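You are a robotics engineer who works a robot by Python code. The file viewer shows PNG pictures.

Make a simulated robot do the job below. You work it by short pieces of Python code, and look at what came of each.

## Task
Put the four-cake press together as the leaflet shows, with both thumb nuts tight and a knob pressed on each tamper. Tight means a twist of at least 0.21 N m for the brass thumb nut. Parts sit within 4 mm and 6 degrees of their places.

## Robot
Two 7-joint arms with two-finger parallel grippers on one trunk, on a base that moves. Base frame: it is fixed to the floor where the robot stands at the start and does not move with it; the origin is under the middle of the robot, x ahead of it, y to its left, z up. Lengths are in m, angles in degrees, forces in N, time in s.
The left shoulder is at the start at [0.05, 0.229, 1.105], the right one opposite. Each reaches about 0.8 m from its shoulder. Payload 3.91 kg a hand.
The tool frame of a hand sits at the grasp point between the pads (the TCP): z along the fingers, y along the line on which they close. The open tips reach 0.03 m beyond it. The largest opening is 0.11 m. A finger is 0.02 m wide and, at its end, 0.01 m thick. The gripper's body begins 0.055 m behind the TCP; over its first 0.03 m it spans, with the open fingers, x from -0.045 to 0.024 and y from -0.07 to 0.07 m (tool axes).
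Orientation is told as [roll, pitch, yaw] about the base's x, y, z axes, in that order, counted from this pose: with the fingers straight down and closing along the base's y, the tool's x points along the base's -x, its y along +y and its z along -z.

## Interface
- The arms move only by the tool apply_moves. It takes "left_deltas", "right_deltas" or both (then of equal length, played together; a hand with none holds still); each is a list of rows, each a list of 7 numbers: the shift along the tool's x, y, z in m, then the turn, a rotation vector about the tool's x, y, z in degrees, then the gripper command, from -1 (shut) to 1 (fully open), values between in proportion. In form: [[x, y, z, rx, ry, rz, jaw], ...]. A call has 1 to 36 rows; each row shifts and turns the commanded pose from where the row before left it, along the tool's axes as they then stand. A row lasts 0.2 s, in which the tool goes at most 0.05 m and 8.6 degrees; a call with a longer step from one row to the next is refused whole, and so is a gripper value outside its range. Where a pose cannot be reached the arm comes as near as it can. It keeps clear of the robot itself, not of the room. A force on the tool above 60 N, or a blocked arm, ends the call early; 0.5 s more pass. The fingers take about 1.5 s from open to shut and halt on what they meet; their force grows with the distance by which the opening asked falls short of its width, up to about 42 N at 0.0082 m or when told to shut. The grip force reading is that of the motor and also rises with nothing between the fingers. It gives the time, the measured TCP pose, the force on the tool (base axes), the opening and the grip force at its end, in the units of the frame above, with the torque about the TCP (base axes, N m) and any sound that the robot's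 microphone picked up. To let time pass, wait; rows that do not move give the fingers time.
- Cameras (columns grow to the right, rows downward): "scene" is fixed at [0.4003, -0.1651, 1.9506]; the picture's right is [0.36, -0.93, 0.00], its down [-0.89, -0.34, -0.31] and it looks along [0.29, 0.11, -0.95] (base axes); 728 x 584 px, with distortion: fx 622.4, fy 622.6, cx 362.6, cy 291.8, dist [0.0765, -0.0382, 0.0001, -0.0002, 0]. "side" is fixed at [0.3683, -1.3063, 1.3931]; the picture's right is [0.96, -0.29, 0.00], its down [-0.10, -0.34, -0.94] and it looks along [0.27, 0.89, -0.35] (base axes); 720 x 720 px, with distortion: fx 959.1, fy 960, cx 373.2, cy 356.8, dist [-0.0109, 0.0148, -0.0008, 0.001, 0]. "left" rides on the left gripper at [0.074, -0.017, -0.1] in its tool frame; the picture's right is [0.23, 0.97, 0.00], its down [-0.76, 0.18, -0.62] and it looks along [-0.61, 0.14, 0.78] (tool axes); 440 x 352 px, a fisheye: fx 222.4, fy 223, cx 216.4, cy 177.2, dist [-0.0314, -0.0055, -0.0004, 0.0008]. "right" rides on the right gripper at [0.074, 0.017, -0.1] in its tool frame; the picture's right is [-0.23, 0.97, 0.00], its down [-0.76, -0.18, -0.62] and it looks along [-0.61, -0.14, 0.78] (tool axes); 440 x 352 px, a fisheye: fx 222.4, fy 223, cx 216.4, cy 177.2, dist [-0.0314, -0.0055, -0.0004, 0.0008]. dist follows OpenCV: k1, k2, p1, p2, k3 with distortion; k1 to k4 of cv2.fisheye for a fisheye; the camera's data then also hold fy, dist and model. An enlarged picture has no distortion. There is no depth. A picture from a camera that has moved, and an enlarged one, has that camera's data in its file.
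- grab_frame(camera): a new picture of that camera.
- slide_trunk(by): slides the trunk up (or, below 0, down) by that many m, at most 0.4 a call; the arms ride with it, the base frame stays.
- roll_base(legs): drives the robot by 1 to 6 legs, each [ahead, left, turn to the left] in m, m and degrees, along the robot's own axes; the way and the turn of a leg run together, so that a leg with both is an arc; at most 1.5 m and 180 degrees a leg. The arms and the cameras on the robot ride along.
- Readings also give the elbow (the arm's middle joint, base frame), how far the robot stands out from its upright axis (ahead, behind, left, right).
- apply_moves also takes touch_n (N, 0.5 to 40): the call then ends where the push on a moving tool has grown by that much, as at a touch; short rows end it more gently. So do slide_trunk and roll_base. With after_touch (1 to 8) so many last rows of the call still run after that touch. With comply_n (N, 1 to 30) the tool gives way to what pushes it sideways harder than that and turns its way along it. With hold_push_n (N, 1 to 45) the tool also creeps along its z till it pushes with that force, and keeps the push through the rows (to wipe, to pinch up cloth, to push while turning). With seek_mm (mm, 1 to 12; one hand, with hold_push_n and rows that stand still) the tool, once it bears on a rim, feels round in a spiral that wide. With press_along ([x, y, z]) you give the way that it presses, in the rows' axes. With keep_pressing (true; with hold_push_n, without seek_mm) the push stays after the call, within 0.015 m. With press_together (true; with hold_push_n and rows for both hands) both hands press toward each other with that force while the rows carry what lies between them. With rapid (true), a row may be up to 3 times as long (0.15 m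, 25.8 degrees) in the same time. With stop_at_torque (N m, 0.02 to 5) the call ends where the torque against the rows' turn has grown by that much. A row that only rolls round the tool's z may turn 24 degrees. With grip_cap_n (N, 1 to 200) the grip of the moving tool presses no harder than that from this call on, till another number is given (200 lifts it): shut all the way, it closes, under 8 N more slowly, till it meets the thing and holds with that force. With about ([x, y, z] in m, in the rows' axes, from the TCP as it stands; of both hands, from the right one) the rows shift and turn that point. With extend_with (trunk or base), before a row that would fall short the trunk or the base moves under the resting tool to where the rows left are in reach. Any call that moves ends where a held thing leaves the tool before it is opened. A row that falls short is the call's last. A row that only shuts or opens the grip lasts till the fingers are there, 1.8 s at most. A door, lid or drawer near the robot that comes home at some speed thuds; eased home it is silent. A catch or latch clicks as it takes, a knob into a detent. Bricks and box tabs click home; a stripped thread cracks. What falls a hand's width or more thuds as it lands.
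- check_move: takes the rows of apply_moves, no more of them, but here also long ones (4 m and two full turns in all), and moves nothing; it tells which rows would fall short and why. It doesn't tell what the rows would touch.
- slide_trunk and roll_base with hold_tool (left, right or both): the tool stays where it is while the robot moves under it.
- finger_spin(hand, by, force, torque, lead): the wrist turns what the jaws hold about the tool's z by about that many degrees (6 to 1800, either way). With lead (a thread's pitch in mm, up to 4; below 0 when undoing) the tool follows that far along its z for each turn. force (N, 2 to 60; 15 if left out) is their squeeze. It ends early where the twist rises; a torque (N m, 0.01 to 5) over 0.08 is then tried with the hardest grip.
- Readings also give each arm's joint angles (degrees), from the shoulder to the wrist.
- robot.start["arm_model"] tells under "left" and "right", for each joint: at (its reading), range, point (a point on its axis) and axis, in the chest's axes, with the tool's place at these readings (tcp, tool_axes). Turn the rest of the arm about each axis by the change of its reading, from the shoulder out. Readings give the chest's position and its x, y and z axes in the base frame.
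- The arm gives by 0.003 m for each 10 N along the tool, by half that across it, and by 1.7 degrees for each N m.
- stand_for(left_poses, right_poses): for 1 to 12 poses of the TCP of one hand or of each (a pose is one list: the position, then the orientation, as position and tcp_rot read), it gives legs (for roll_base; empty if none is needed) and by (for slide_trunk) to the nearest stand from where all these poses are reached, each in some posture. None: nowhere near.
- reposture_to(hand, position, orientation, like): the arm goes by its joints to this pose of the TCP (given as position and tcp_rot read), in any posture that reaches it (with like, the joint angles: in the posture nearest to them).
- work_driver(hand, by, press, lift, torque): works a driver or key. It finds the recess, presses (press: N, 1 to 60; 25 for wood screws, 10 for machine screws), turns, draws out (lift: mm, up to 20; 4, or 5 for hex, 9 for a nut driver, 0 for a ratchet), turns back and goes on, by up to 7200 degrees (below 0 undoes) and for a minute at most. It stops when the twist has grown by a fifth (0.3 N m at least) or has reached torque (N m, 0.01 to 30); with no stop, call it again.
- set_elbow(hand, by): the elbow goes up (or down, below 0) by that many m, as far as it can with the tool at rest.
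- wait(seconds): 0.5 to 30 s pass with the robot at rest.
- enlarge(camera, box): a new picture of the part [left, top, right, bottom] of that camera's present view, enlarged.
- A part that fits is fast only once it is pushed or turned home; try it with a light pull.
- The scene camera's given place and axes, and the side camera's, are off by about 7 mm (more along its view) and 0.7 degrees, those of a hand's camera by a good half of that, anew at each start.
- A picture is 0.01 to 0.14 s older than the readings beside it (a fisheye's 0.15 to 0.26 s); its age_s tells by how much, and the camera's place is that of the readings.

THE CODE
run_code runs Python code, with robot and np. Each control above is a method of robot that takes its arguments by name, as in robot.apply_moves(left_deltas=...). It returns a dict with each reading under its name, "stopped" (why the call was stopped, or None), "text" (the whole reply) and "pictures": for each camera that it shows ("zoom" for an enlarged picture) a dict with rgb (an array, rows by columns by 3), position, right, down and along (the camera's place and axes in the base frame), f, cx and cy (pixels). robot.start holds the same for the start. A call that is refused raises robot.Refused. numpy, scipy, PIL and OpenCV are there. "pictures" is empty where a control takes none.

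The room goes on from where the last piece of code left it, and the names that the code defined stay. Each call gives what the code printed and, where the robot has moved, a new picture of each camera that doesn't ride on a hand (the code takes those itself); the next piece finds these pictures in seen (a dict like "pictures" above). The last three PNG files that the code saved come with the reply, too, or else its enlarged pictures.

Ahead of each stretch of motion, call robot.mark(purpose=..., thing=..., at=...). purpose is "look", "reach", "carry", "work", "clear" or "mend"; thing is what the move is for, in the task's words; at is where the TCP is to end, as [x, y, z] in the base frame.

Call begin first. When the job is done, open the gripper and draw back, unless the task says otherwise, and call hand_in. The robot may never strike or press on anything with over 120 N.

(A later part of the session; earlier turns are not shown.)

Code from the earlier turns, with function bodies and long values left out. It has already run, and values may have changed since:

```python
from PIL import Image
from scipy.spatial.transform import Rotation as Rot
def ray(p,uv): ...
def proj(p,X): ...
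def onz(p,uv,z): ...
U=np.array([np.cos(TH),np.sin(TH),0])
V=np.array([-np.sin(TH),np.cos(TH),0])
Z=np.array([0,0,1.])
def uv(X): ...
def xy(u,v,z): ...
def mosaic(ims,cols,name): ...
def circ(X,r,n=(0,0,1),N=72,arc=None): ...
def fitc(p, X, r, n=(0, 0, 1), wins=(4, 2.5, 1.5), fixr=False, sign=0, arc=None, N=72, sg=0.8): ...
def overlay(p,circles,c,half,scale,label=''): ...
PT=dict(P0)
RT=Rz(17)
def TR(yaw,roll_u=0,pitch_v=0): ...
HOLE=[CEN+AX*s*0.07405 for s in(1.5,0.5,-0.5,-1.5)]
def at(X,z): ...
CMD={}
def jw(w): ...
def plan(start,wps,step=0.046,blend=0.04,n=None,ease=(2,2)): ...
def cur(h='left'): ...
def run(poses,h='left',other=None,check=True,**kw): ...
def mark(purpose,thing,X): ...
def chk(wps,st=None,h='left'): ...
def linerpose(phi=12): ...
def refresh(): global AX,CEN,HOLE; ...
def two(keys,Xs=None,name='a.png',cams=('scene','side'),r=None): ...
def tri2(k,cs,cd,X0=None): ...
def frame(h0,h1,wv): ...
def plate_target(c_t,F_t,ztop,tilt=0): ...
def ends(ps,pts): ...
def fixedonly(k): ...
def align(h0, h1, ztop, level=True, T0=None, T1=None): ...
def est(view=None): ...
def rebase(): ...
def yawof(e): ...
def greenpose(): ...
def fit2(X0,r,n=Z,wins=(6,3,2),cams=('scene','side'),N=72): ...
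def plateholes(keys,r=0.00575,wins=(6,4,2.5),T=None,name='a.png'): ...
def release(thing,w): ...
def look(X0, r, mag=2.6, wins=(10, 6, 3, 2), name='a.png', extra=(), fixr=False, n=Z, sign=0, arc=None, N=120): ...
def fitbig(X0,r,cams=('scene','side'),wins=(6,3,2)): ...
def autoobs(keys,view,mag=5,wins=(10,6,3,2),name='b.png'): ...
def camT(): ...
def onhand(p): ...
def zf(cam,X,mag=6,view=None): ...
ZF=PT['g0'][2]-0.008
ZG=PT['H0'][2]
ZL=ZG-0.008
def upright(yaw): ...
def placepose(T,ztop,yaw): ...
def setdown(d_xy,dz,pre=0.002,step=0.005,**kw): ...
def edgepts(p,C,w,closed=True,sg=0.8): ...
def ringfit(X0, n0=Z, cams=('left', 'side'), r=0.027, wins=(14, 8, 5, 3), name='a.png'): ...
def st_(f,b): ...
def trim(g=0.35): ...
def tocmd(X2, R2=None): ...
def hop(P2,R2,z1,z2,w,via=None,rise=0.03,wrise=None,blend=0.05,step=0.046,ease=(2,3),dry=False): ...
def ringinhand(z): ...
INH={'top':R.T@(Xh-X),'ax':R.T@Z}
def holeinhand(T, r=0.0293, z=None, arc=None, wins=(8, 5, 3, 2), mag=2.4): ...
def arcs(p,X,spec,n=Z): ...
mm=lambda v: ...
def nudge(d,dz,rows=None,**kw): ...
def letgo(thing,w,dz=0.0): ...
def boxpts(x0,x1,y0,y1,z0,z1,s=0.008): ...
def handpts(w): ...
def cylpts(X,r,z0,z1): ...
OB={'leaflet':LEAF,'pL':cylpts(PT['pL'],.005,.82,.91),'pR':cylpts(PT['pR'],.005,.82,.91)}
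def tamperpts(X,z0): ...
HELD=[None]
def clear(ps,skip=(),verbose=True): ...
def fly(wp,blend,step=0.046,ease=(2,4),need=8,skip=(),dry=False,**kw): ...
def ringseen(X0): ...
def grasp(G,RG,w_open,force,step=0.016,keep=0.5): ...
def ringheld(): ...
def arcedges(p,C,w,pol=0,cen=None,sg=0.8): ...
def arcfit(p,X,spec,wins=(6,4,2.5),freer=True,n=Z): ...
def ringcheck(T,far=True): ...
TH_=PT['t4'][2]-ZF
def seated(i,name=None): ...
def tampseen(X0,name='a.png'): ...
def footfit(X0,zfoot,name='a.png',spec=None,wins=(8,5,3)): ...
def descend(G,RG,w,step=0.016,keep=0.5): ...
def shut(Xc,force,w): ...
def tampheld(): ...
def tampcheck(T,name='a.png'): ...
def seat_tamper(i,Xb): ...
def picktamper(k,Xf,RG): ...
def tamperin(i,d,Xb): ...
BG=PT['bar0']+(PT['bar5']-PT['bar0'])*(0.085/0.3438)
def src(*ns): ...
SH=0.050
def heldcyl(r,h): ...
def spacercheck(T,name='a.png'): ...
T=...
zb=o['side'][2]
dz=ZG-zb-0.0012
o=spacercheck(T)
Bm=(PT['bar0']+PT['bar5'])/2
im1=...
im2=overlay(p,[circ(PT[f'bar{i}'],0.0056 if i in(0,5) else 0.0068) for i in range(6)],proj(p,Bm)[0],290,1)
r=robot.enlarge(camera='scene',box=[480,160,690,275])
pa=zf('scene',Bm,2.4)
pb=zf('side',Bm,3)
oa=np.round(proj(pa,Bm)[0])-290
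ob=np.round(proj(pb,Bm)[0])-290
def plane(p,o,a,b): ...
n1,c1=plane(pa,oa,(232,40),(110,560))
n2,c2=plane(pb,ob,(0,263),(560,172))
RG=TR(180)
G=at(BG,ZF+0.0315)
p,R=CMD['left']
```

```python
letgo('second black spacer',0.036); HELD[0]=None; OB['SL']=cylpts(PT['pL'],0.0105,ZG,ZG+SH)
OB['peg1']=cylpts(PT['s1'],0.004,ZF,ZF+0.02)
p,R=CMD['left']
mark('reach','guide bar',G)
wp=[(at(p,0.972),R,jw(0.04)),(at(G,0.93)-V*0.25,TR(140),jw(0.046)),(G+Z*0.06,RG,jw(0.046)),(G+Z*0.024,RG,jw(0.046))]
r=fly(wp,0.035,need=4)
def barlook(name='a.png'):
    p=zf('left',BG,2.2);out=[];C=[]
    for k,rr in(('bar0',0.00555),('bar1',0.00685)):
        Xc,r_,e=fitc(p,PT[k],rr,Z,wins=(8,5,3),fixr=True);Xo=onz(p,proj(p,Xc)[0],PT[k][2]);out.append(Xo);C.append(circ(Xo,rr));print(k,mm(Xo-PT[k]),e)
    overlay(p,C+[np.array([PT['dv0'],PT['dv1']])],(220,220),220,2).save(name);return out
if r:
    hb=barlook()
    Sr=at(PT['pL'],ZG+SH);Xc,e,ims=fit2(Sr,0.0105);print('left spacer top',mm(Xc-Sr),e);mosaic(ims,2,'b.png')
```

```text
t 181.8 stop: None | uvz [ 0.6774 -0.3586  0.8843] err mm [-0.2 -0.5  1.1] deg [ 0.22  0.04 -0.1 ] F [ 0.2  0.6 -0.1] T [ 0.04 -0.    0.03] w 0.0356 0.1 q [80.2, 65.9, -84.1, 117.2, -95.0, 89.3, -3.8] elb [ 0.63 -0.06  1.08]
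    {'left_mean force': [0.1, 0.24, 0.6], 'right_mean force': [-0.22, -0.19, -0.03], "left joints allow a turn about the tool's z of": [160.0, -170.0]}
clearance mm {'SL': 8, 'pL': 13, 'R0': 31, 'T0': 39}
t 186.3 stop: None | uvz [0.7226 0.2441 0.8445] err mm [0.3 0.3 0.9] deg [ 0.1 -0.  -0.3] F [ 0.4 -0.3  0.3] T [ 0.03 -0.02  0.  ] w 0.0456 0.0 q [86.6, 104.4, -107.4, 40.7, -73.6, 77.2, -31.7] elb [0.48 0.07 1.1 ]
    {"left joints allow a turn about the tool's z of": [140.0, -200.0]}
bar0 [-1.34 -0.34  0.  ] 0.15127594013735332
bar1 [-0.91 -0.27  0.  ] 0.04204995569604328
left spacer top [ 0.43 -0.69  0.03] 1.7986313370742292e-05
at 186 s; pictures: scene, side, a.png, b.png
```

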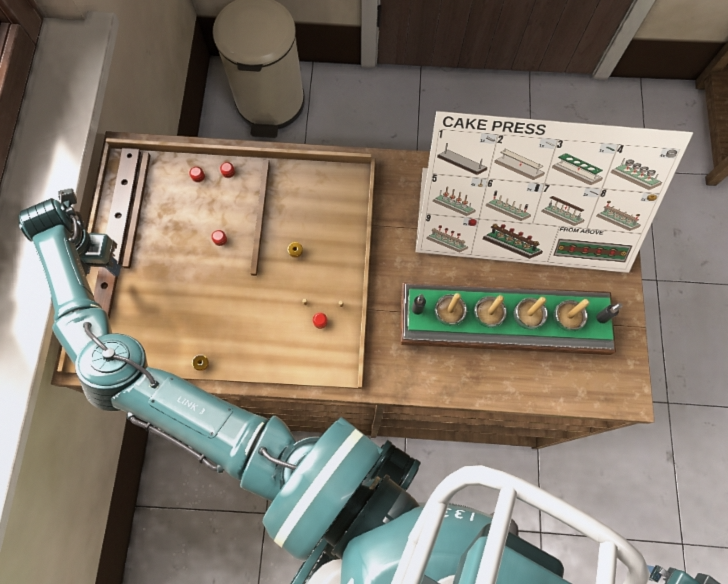

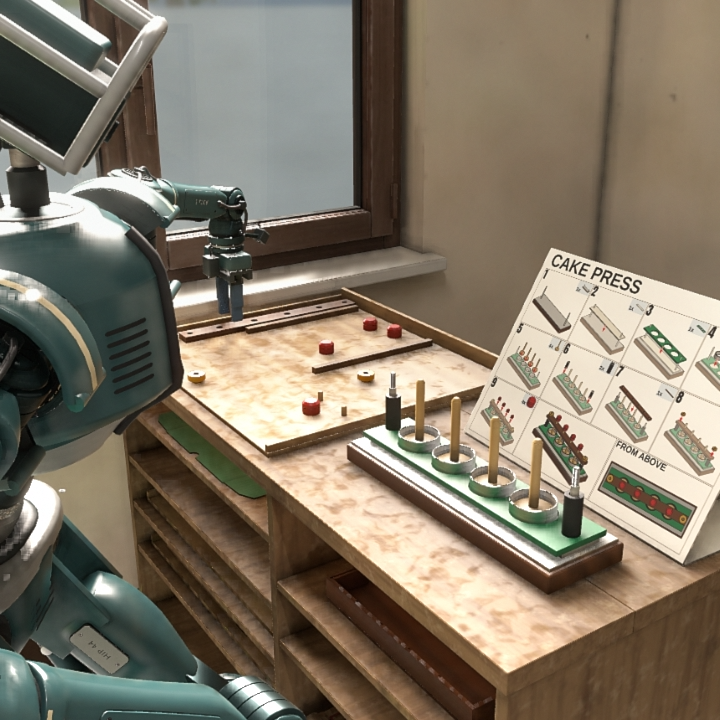

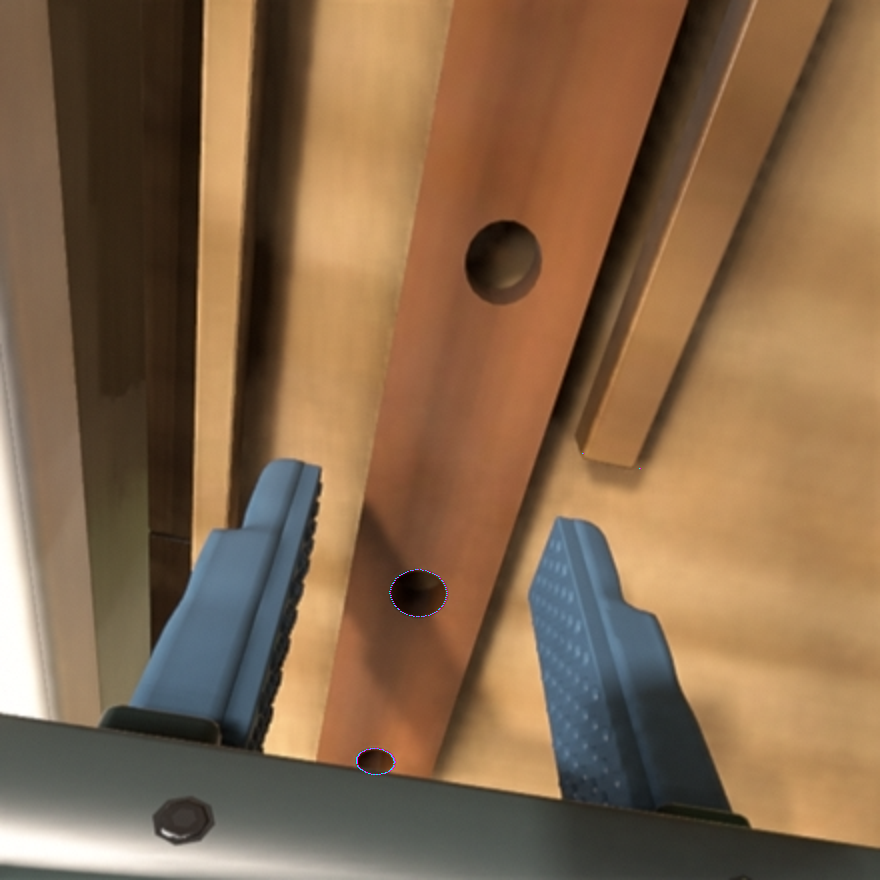

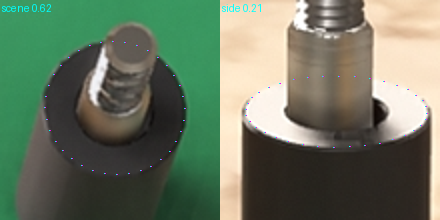

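```python
G2=G+xy(-0.0012,-0.0003,0)
descend(G2,RG,0.040,keep=0.5)
X,R=est();print('tips above floor',(X[2]-0.03-ZF)*1e3)
shut(G2,200,0.034)
hb=barlook()
X,R=est();print(uv(X),np.degrees(Rot.from_matrix(R@RG.T).as_rotvec()))
IM=[]
for k in('bar0','bar4','bar5'):
    Xc,e,ims=fit2(PT[k],0.00555 if k!='bar4' else 0.00685,wins=(5,3,2));IM+=ims;print(k,mm(Xc-PT[k]),e)
mosaic(IM,6,'b.png')
```

```text
t 187.1 stop: None | uvz [0.7211 0.2433 0.8178] err mm [ 0.4  0.5 -1. ] deg [ 0.27 -0.02  0.06] F [-0.3 -0.   0.3] T [ 0.    0.01 -0.01] w 0.0405 0.0 q [90.4, 102.6, -120.0, 39.4, -66.5, 71.6, -32.7] elb [0.49 0.07 1.1 ]
    {"left joints allow a turn about the tool's z of": [140.0, -210.0]}
tips above floor 0.5855781011228078
t 188.2 stop: None | uvz [0.7222 0.2433 0.8194] err mm [1.4 0.7 0.6] deg [ 0.17 -0.12  0.06] F [0.8 1.  0. ] T [ 0.02 -0.03 -0.02] w 0.0328 38.8 q [90.1, 102.8, -119.5, 40.0, -66.8, 71.5, -32.3] elb [0.49 0.07 1.1 ]
    {"left joints allow a turn about the tool's z of": [140.0, -210.0]}
bar0 [-12.37  -0.81   0.  ] 0.3479825614476466
bar1 [-0.06 -0.18  0.  ] 0.07812114100024328
[0.7218 0.2429 0.8192] [ 0.132  -0.0351  0.1402]
bar0 [ 1.14  0.26 -0.56] 0.00027512587739774054
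bar4 [ 0.19 -0.15 -0.  ] 3.7308895868132535e-05
bar5 [ 0.32  0.18 -0.16] 7.555027640720471e-05
at 188 s; pictures: scene, side, a.png, b.png
```

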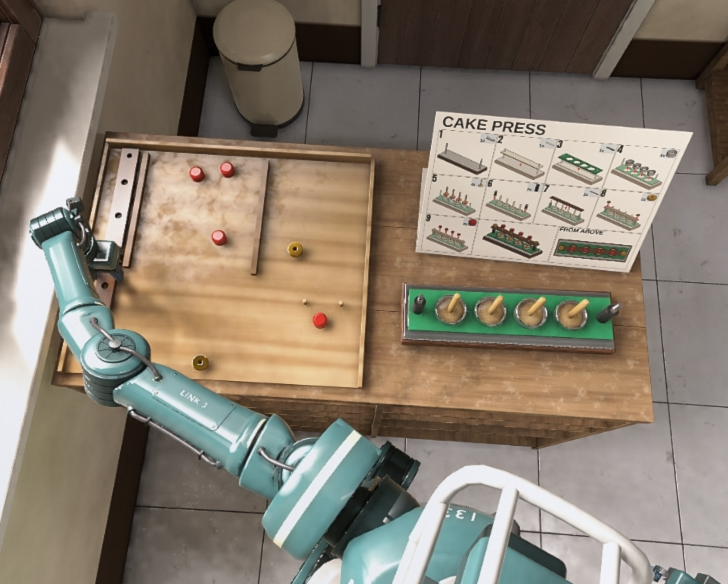

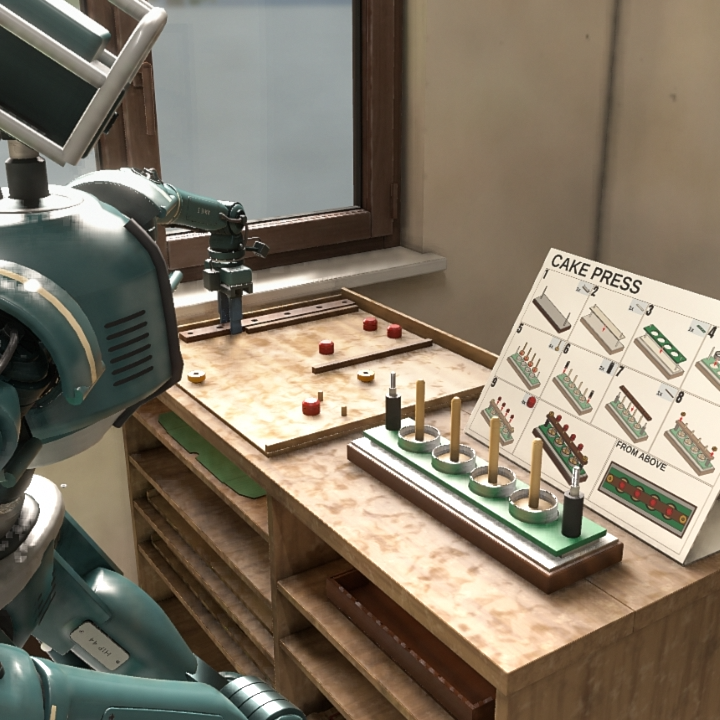

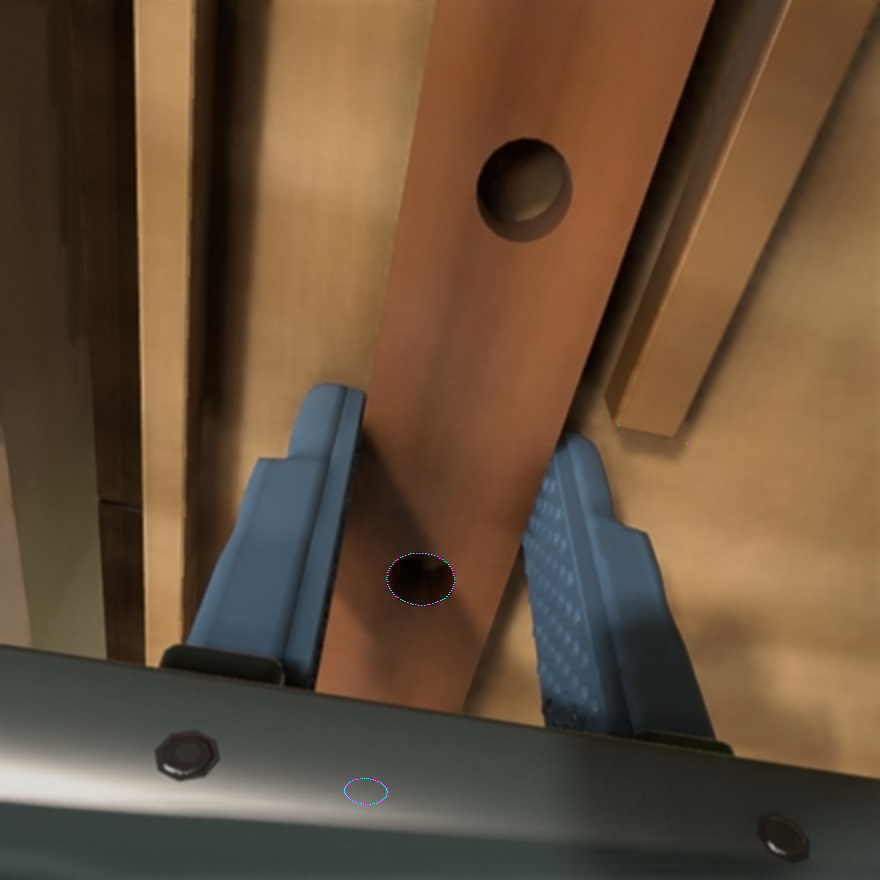

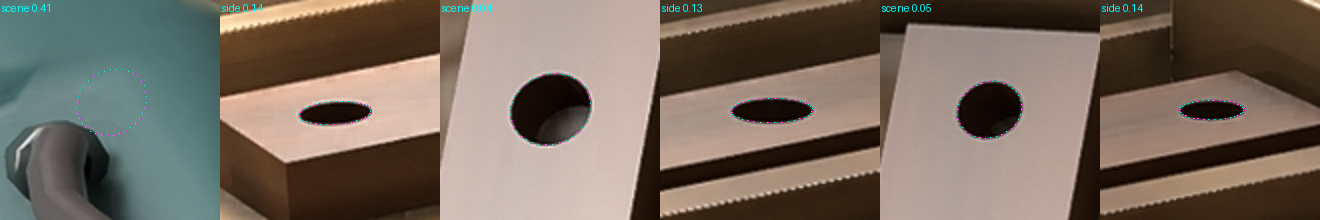

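```python
X,R=est()
for i in range(6): INH[f'bar{i}']=R.T@(PT[f'bar{i}']+xy(0.0001,0,0)-X)
c_t,F_t=frame(INH['bar0'],INH['bar5'],R.T@V)
if (R@F_t)[2,2]<0: c_t,F_t=frame(INH['bar0'],INH['bar5'],-R.T@V)
print(c_t,F_t.round(4))
HELD[0]=c_t+boxpts(-.188,.188,-.017,.017,-.012,0,0.005)@F_t.T
BT=0.012;ZT=ZL+TH_
P,RP=plate_target(c_t,F_t,ZT+BT+0.008);print(uv(P))
p,Rc=CMD['left']
mark('carry','guide bar',plate_target(c_t,F_t,ZG+SH+BT)[0])
run(plan(cur(),[(p+xy(-0.006,-0.002,0.05),Rc,-1)],step=0.02,ease=(2,1)))
X,R=est();IM=[]
for k in('bar4','bar5'):
    Xm=X+R@INH[k];Xc,e,ims=fit2(Xm,0.00555 if k!='bar4' else 0.00685,wins=(10,6,3,2));IM+=ims;print(k,mm(Xc-Xm),e)
mosaic(IM,4,'b.png')
```

```text
[ 0.0876 -0.0006  0.019 ] [[ 1.      0.0034  0.0011]
 [ 0.0034 -1.     -0.002 ]
 [ 0.0011  0.002  -1.    ]]
[ 0.6773 -0.4429  0.9594]
t 189.6 stop: None | uvz [0.7133 0.2406 0.8682] err mm [-1.5  0.  -0.6] deg [0.17 0.08 0.26] F [ 0.1  0.3 -1.3] T [-0.01  0.1  -0.02] w 0.0328 39.6 q [82.5, 108.2, -100.7, 47.1, -76.1, 78.7, -28.3] elb [0.46 0.08 1.11]
    {"left joints allow a turn about the tool's z of": [140.0, -200.0]}
bar4 [ 0.16 -0.24  0.06] 4.608117367118988e-05
bar5 [ 0.27  0.01 -0.06] 7.866149036938048e-05
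at 190 s; pictures: scene, side, b.png
```

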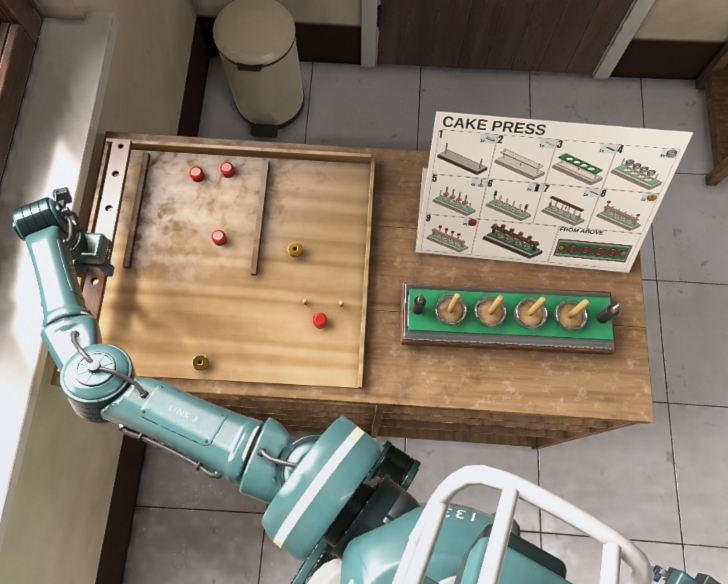

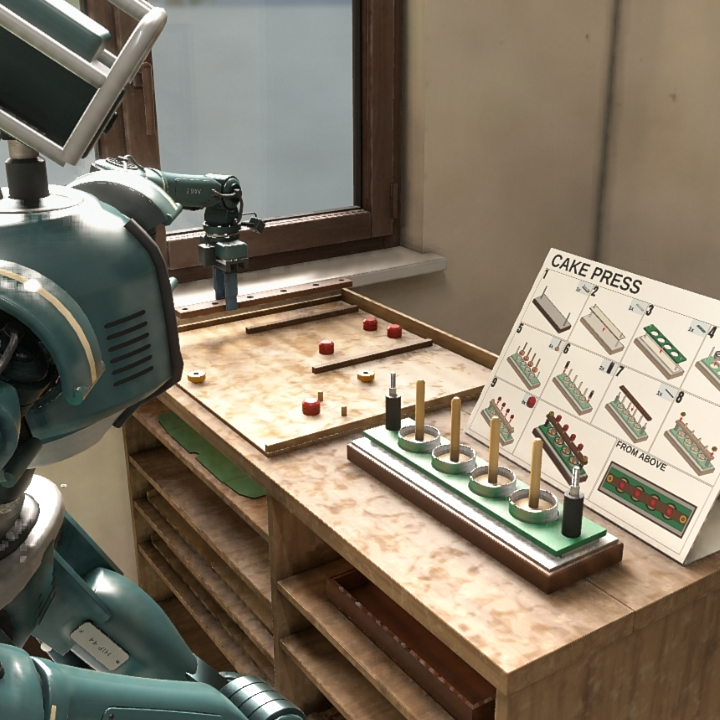

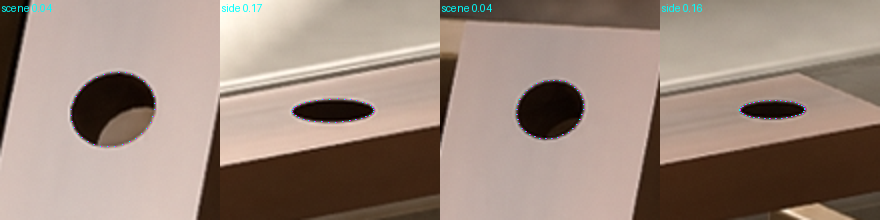

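```python
p,Rc=CMD['left']
wp=[(xy(0.695,0.13,0.95),TR(155),-1),(xy(0.68,-0.10,0.982),TR(110),-1),(xy(0.677,-0.30,0.982),TR(93),-1),(at(P,0.978),RP,-1),(P,RP,-1)]
r=fly(wp,0.04,step=0.04,need=6)
def barcheck(name='a.png',idx=(0,3,4,5)):
    X,R=est();IM=[[],[]];out={}
    TG=[PT['pL']]+list(HOLE)+[PT['pR']]
    for i in idx:
        k=f'bar{i}';Xm=X+R@INH[k];Xc,e,ims=fit2(Xm,0.00555 if i in(0,5) else 0.00685,wins=(7,4,2.5));IM[0].append(ims[0]);IM[1].append(ims[1]);out[i]=Xc
        print(k,'vs target',mm(Xc-TG[i])[:2],'z',round(Xc[2],4),'miss',round(e*1e3,2),'vs model',mm(Xc-Xm))
    mosaic(IM[0]+IM[1],len(idx),name);return out
if r: hb=barcheck()
```

```text
clearance mm {'T0': 8, 'T1': 8, 'T3': 8, 'T2': 8, 'pR': 19, 'pL': 19}
t 194.6 stop: None | uvz [ 0.6781 -0.4428  0.9596] err mm [0.8 0.1 0.2] deg [ 0.17 -0.08 -0.01] F [-0.2  0.7 -1.7] T [0.07 0.01 0.05] w 0.0328 39.1 q [84.5, 49.2, -74.9, 107.0, -90.4, 101.6, 2.2] elb [ 0.66 -0.15  1.09]
    {"left joints allow a turn about the tool's z of": [170.0, -170.0]}
bar0 vs target [-0.31  0.68] z 0.9416 miss 0.0 vs model [-1.44  0.44  0.15]
bar3 vs target [0.35 0.79] z 0.941 miss 0.02 vs model [-0.69  0.69  0.28]
bar4 vs target [0.55 0.8 ] z 0.9409 miss 0.02 vs model [-0.34  0.57  0.22]
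bar5 vs target [0.77 0.77] z 0.9406 miss 0.08 vs model [-0.05  0.58  0.1 ]
at 195 s; pictures: scene, side, a.png
```

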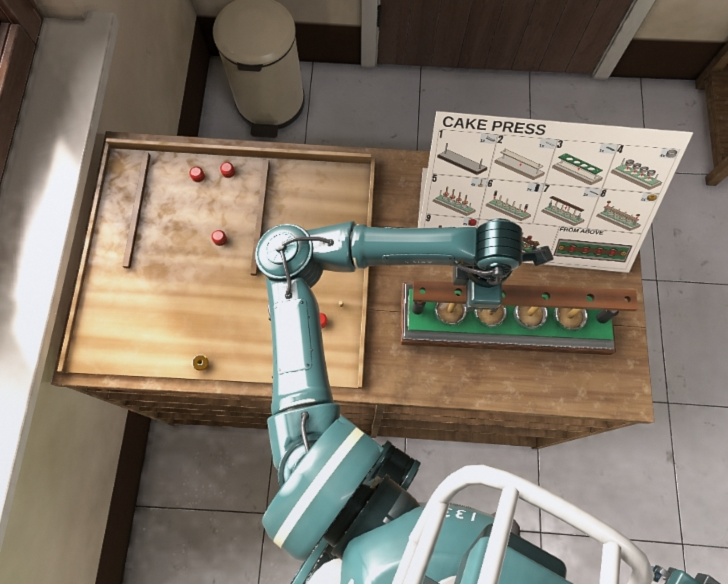

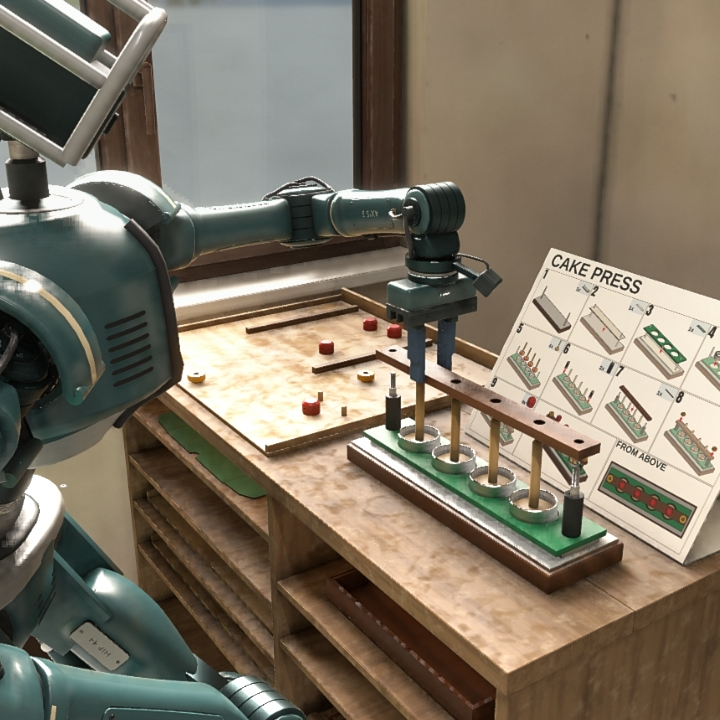

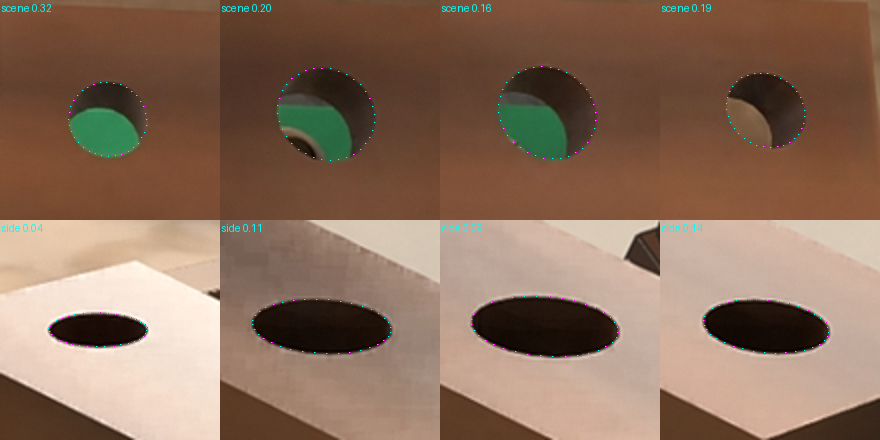

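```python
Pn,Rn=align(hb[0],hb[5],ZT+BT-0.002)
Pn=Pn+xy(0.0003,0.0003,0)
run(plan(cur(),[(Pn,Rn,-1)],n=3,ease=(1,2)))
hb=barcheck()
```

```text
t 195.5 stop: None | uvz [ 0.6768 -0.4425  0.95  ] err mm [-0.9  0.8  1.5] deg [-0.07 -0.18 -0.43] F [ 0.2 -0.1 -1. ] T [ 0.09 -0.01  0.01] w 0.0328 39.2 q [83.3, 49.7, -75.2, 107.6, -91.6, 100.1, 1.7] elb [ 0.66 -0.15  1.09]
    {"left joints allow a turn about the tool's z of": [170.0, -170.0]}
bar0 vs target [-0.42  0.5 ] z 0.9303 miss 0.03 vs model [-1.06 -0.25 -0.47]
bar3 vs target [-2.06  0.52] z 0.9313 miss 0.07 vs model [-0.68 -0.07 -0.41]
bar4 vs target [-2.52  0.54] z 0.9315 miss 0.06 vs model [-0.32 -0.19 -0.57]
bar5 vs target [-2.99  0.48] z 0.9318 miss 0.06 vs model [-0.15 -0.2  -0.63]
at 196 s; pictures: scene, side, a.png
```

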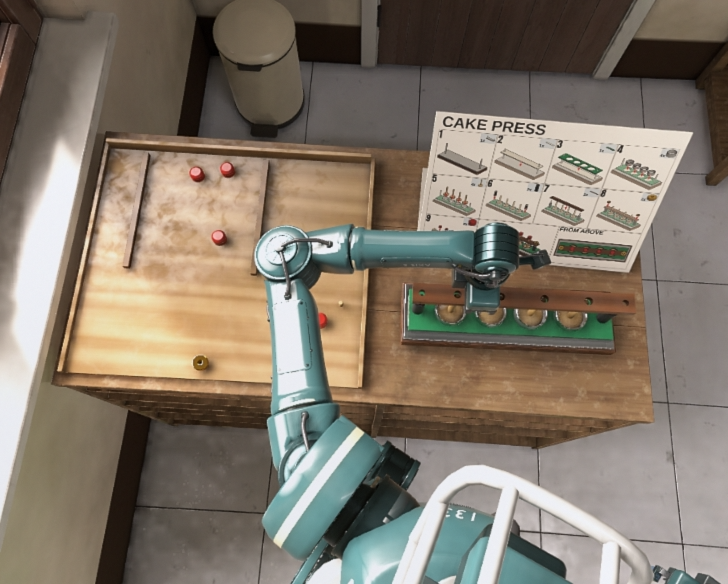

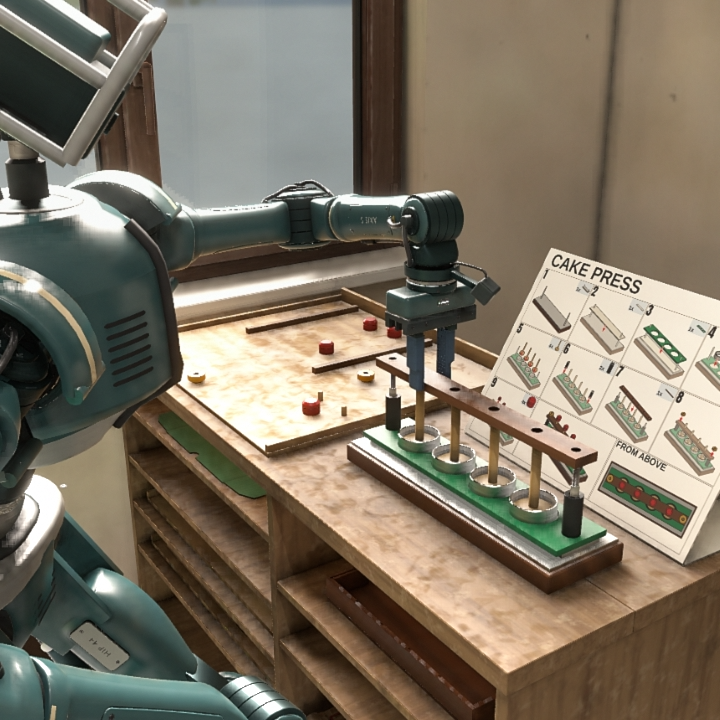

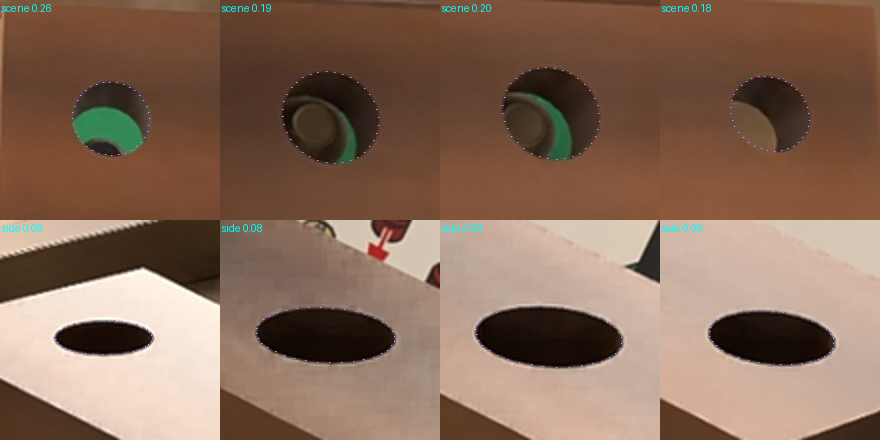

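```python
p,Rc=CMD['left'];Pn,Rn=align(hb[0],hb[5],ZT+BT-0.0035)
g=0.75
Rg=Rot.from_rotvec(g*Rot.from_matrix(Rn@Rc.T).as_rotvec()).as_matrix()@Rc;Pg=p+g*(Pn-p)+xy(0,-0.0002,0)
print(mm(Pg-p),np.degrees(RT.T@Rot.from_matrix(Rg@Rc.T).as_rotvec()))
run([(at(Pg,(p[2]+Pg[2])/2),Rg,-1),(Pg,Rg,-1)])
hb=barcheck()
```

```text
[ 0.79 -0.63 -1.27] [0.1883 0.002  0.3209]
t 196.2 stop: None | uvz [ 0.6783 -0.445   0.9483] err mm [-0.1 -1.1  1.1] deg [-0.25 -0.19 -0.05] F [-0.9  0.4 -0.9] T [ 0.08 -0.02  0.01] w 0.0328 38.9 q [83.3, 49.2, -75.4, 107.0, -91.7, 100.2, 2.0] elb [ 0.66 -0.15  1.08]
    {"left joints allow a turn about the tool's z of": [170.0, -170.0]}
bar0 vs target [ 0.3  -1.36] z 0.9297 miss 0.02 vs model [-1.04  0.31  0.21]
bar3 vs target [ 0.67 -1.27] z 0.9301 miss 0.06 vs model [-0.63  0.54  0.08]
bar4 vs target [ 0.85 -1.18] z 0.9302 miss 0.07 vs model [-0.33  0.48 -0.13]
bar5 vs target [ 1.01 -1.29] z 0.9302 miss 0.07 vs model [-0.11  0.43 -0.27]
at 196 s; pictures: scene, side, a.png
```

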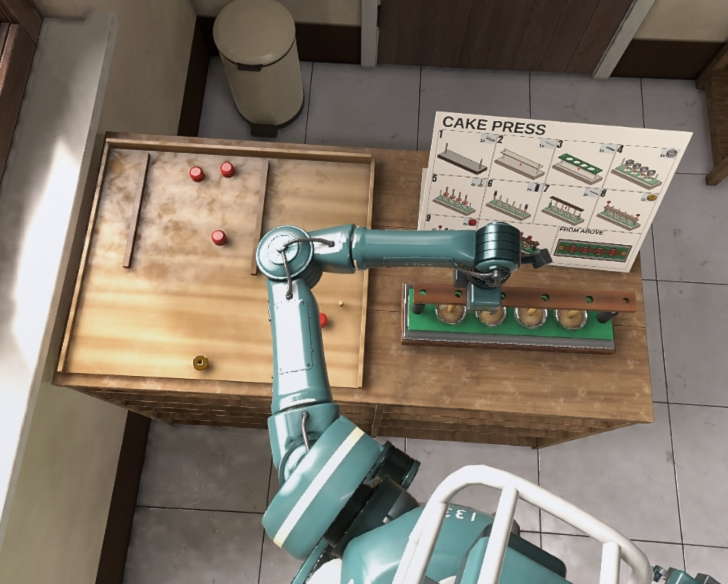

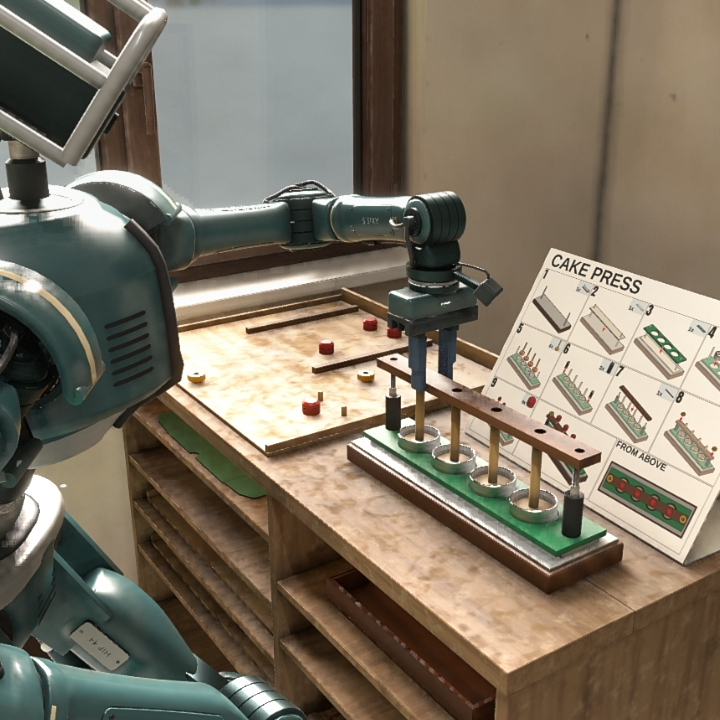

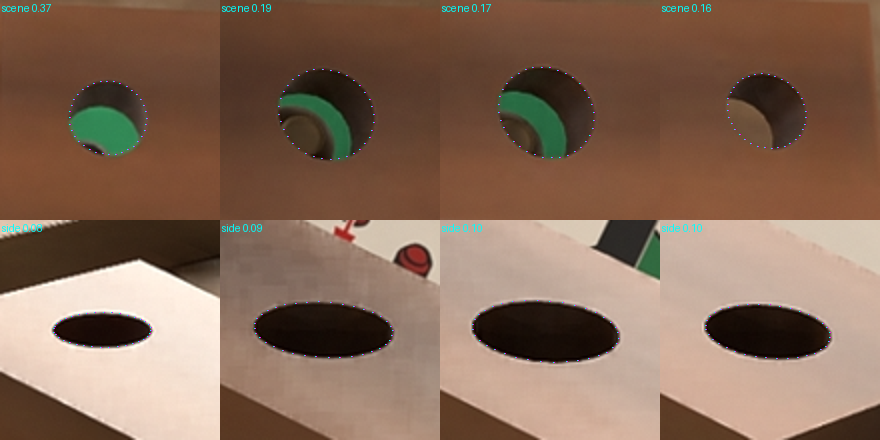

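```python
zt=np.mean([hb[0][2],hb[5][2]])
nudge(xy(-0.0001,0.0002,0),0.9015-zt,rows=[(1,0.15),(1,0.45),(1,0.8),(1,1)],touch_n=4)
hb=barcheck()
```

```text
t 197.8 stop: None | uvz [ 0.6786 -0.4438  0.9184] err mm [ 0.3 -0.1 -0.3] deg [-0.25 -0.19 -0.15] F [-0.5 -0.7 -0.8] T [ 0.08 -0.01 -0.03] w 0.0328 39.4 q [80.0, 49.6, -76.9, 107.3, -94.8, 96.9, 1.5] elb [ 0.66 -0.14  1.07]
    {"left joints allow a turn about the tool's z of": [170.0, -170.0]}
bar0 vs target [ 0.62 -1.35] z 0.8995 miss 0.04 vs model [-1.07 -0.04  0.06]
bar3 vs target [ 0.79 -1.08] z 0.8996 miss 0.07 vs model [-0.51  0.38 -0.09]
bar4 vs target [ 1.07 -0.79] z 0.8995 miss 0.17 vs model [ 0.03  0.54 -0.43]
bar5 vs target [ 1.21 -1.46] z 0.9001 miss 0.32 vs model [ 0.33 -0.09 -0.02]
at 198 s; pictures: scene, side, a.png
```

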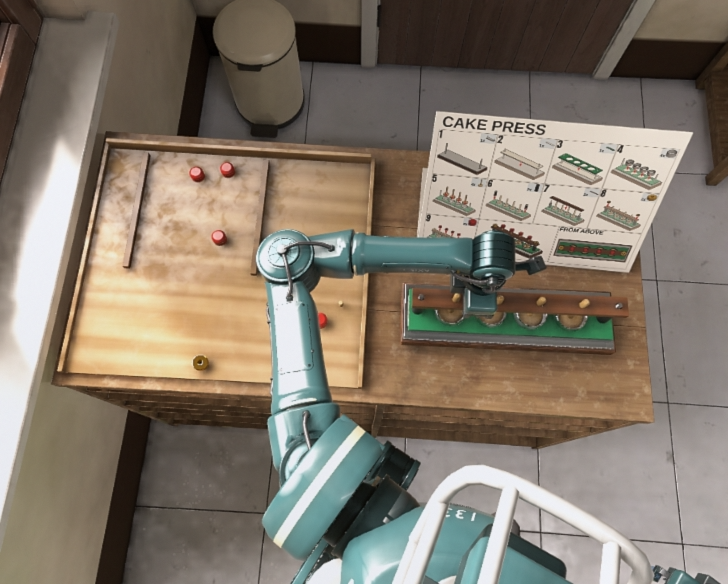

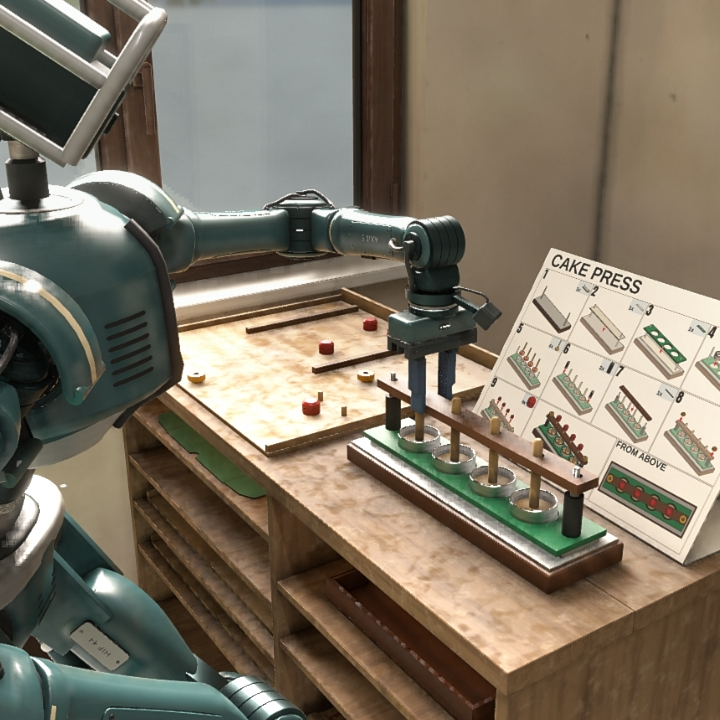

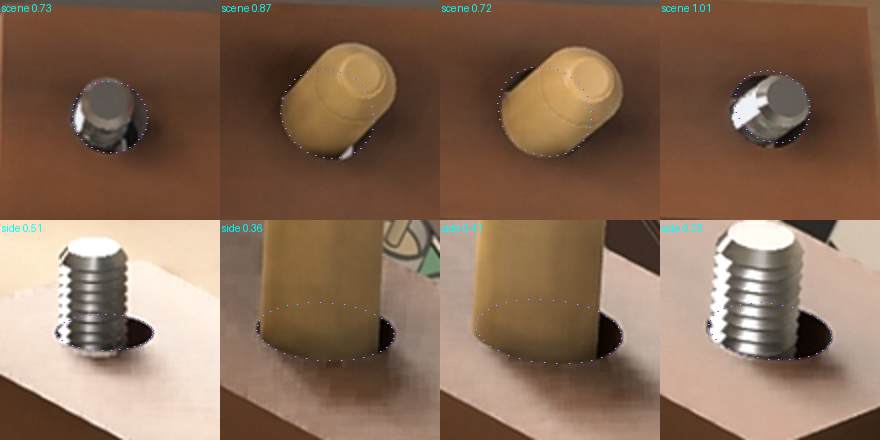

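```python
nudge(xy(-0.0004,0.0008,0),-0.0003,rows=[(1,1)])
hb=barcheck()
```

```text
t 198.2 stop: None | uvz [ 0.6781 -0.4425  0.919 ] err mm [0.1 0.4 0.6] deg [-0.25 -0.19 -0.15] F [ 0.4 -0.4 -0.4] T [ 0.1  -0.03  0.01] w 0.0328 39.1 q [80.1, 49.8, -76.9, 107.5, -94.7, 97.0, 1.5] elb [ 0.66 -0.14  1.07]
    {"left joints allow a turn about the tool's z of": [170.0, -170.0]}
bar0 vs target [ 0.6  -0.49] z 0.9 miss 0.19 vs model [-0.7  -1.11 -0.03]
bar3 vs target [ 1.3  -0.27] z 0.9003 miss 0.5 vs model [ 0.2  -0.74 -0.07]
bar4 vs target [ 0.23 -0.9 ] z 0.9007 miss 0.08 vs model [-0.69 -1.51  0.12]
bar5 vs target [ 1.5  -0.39] z 0.9005 miss 0.55 vs model [ 0.69 -0.96 -0.27]
at 198 s; pictures: scene, side, a.png
```

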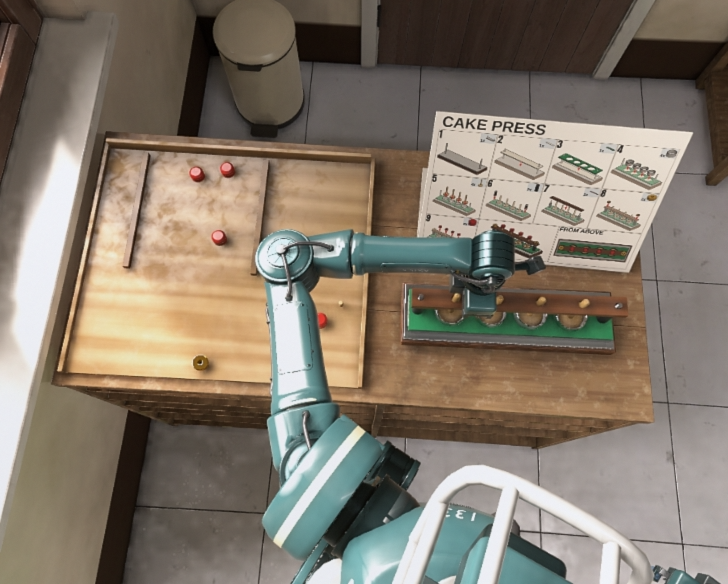

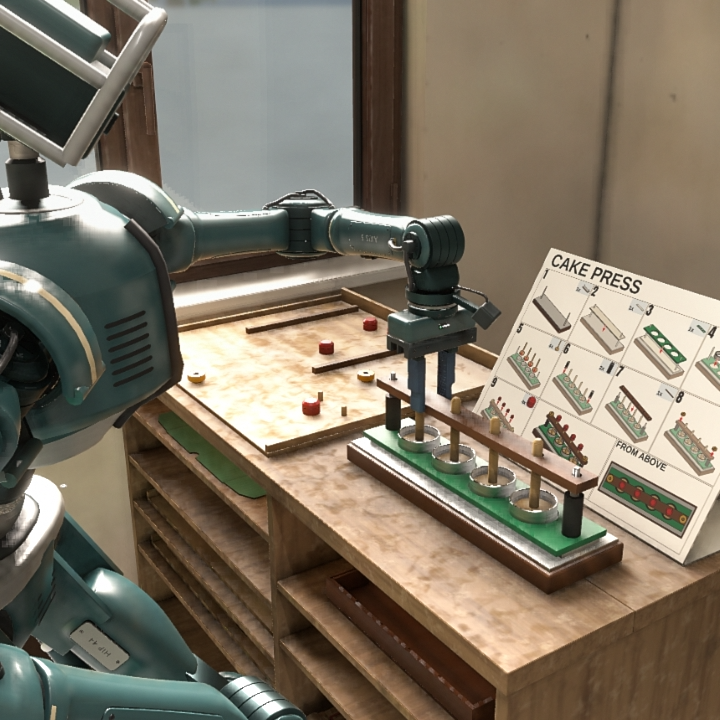

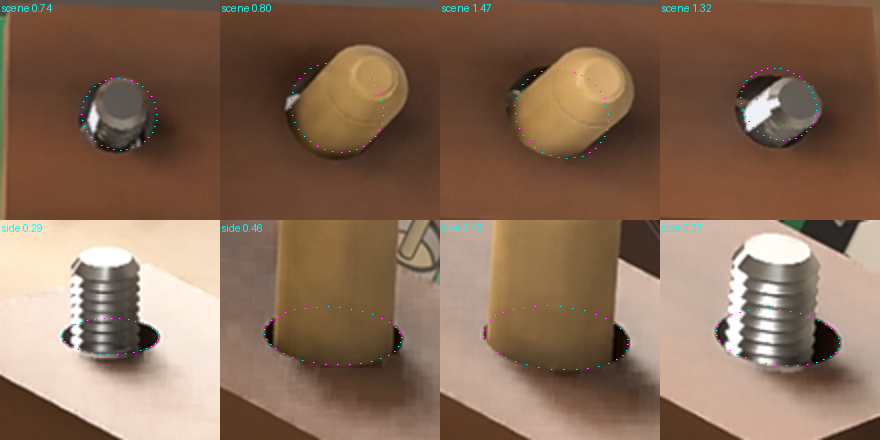

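```python
nudge(xy(-0.0004,0.0005,0),-(0.9003-0.8882)-0.0008,rows=[(1,0.06),(1,0.35),(1,0.75),(1,1)],touch_n=4)
hb=barcheck()
ims=[]
for k in('pL','pR'):
    Xs_=at(PT[k],ZG+SH);p=zf('side',Xs_);ims.append(overlay(p,[circ(Xs_,0.0105)],proj(p,Xs_)[0],200,2))
mosaic(ims,2,'b.png')
```

```text
t 199.3 stop: None | uvz [ 0.6771 -0.4424  0.9073] err mm [-0.4 -0.   1.8] deg [-0.25 -0.09 -0.15] F [-0.4  0.2  1.1] T [ 0.02  0.03 -0.03] w 0.0328 38.9 q [78.8, 49.9, -77.5, 107.7, -95.9, 95.7, 1.6] elb [ 0.66 -0.14  1.07]
    {"left joints allow a turn about the tool's z of": [170.0, -170.0]}
bar0 vs target [-0.75 -0.16] z 0.8883 miss 0.06 vs model [-1.1  -0.54  0.57]
bar3 vs target [-0.44  0.05] z 0.8881 miss 0.12 vs model [-0.54 -0.18  0.03]
bar4 vs target [-0.08 -0.58] z 0.8885 miss 0.52 vs model [ 0.02 -0.95  0.18]
bar5 vs target [-0.26 -0.52] z 0.8887 miss 0.27 vs model [-0.04 -0.84  0.21]
at 199 s; pictures: scene, side, a.png, b.png
```

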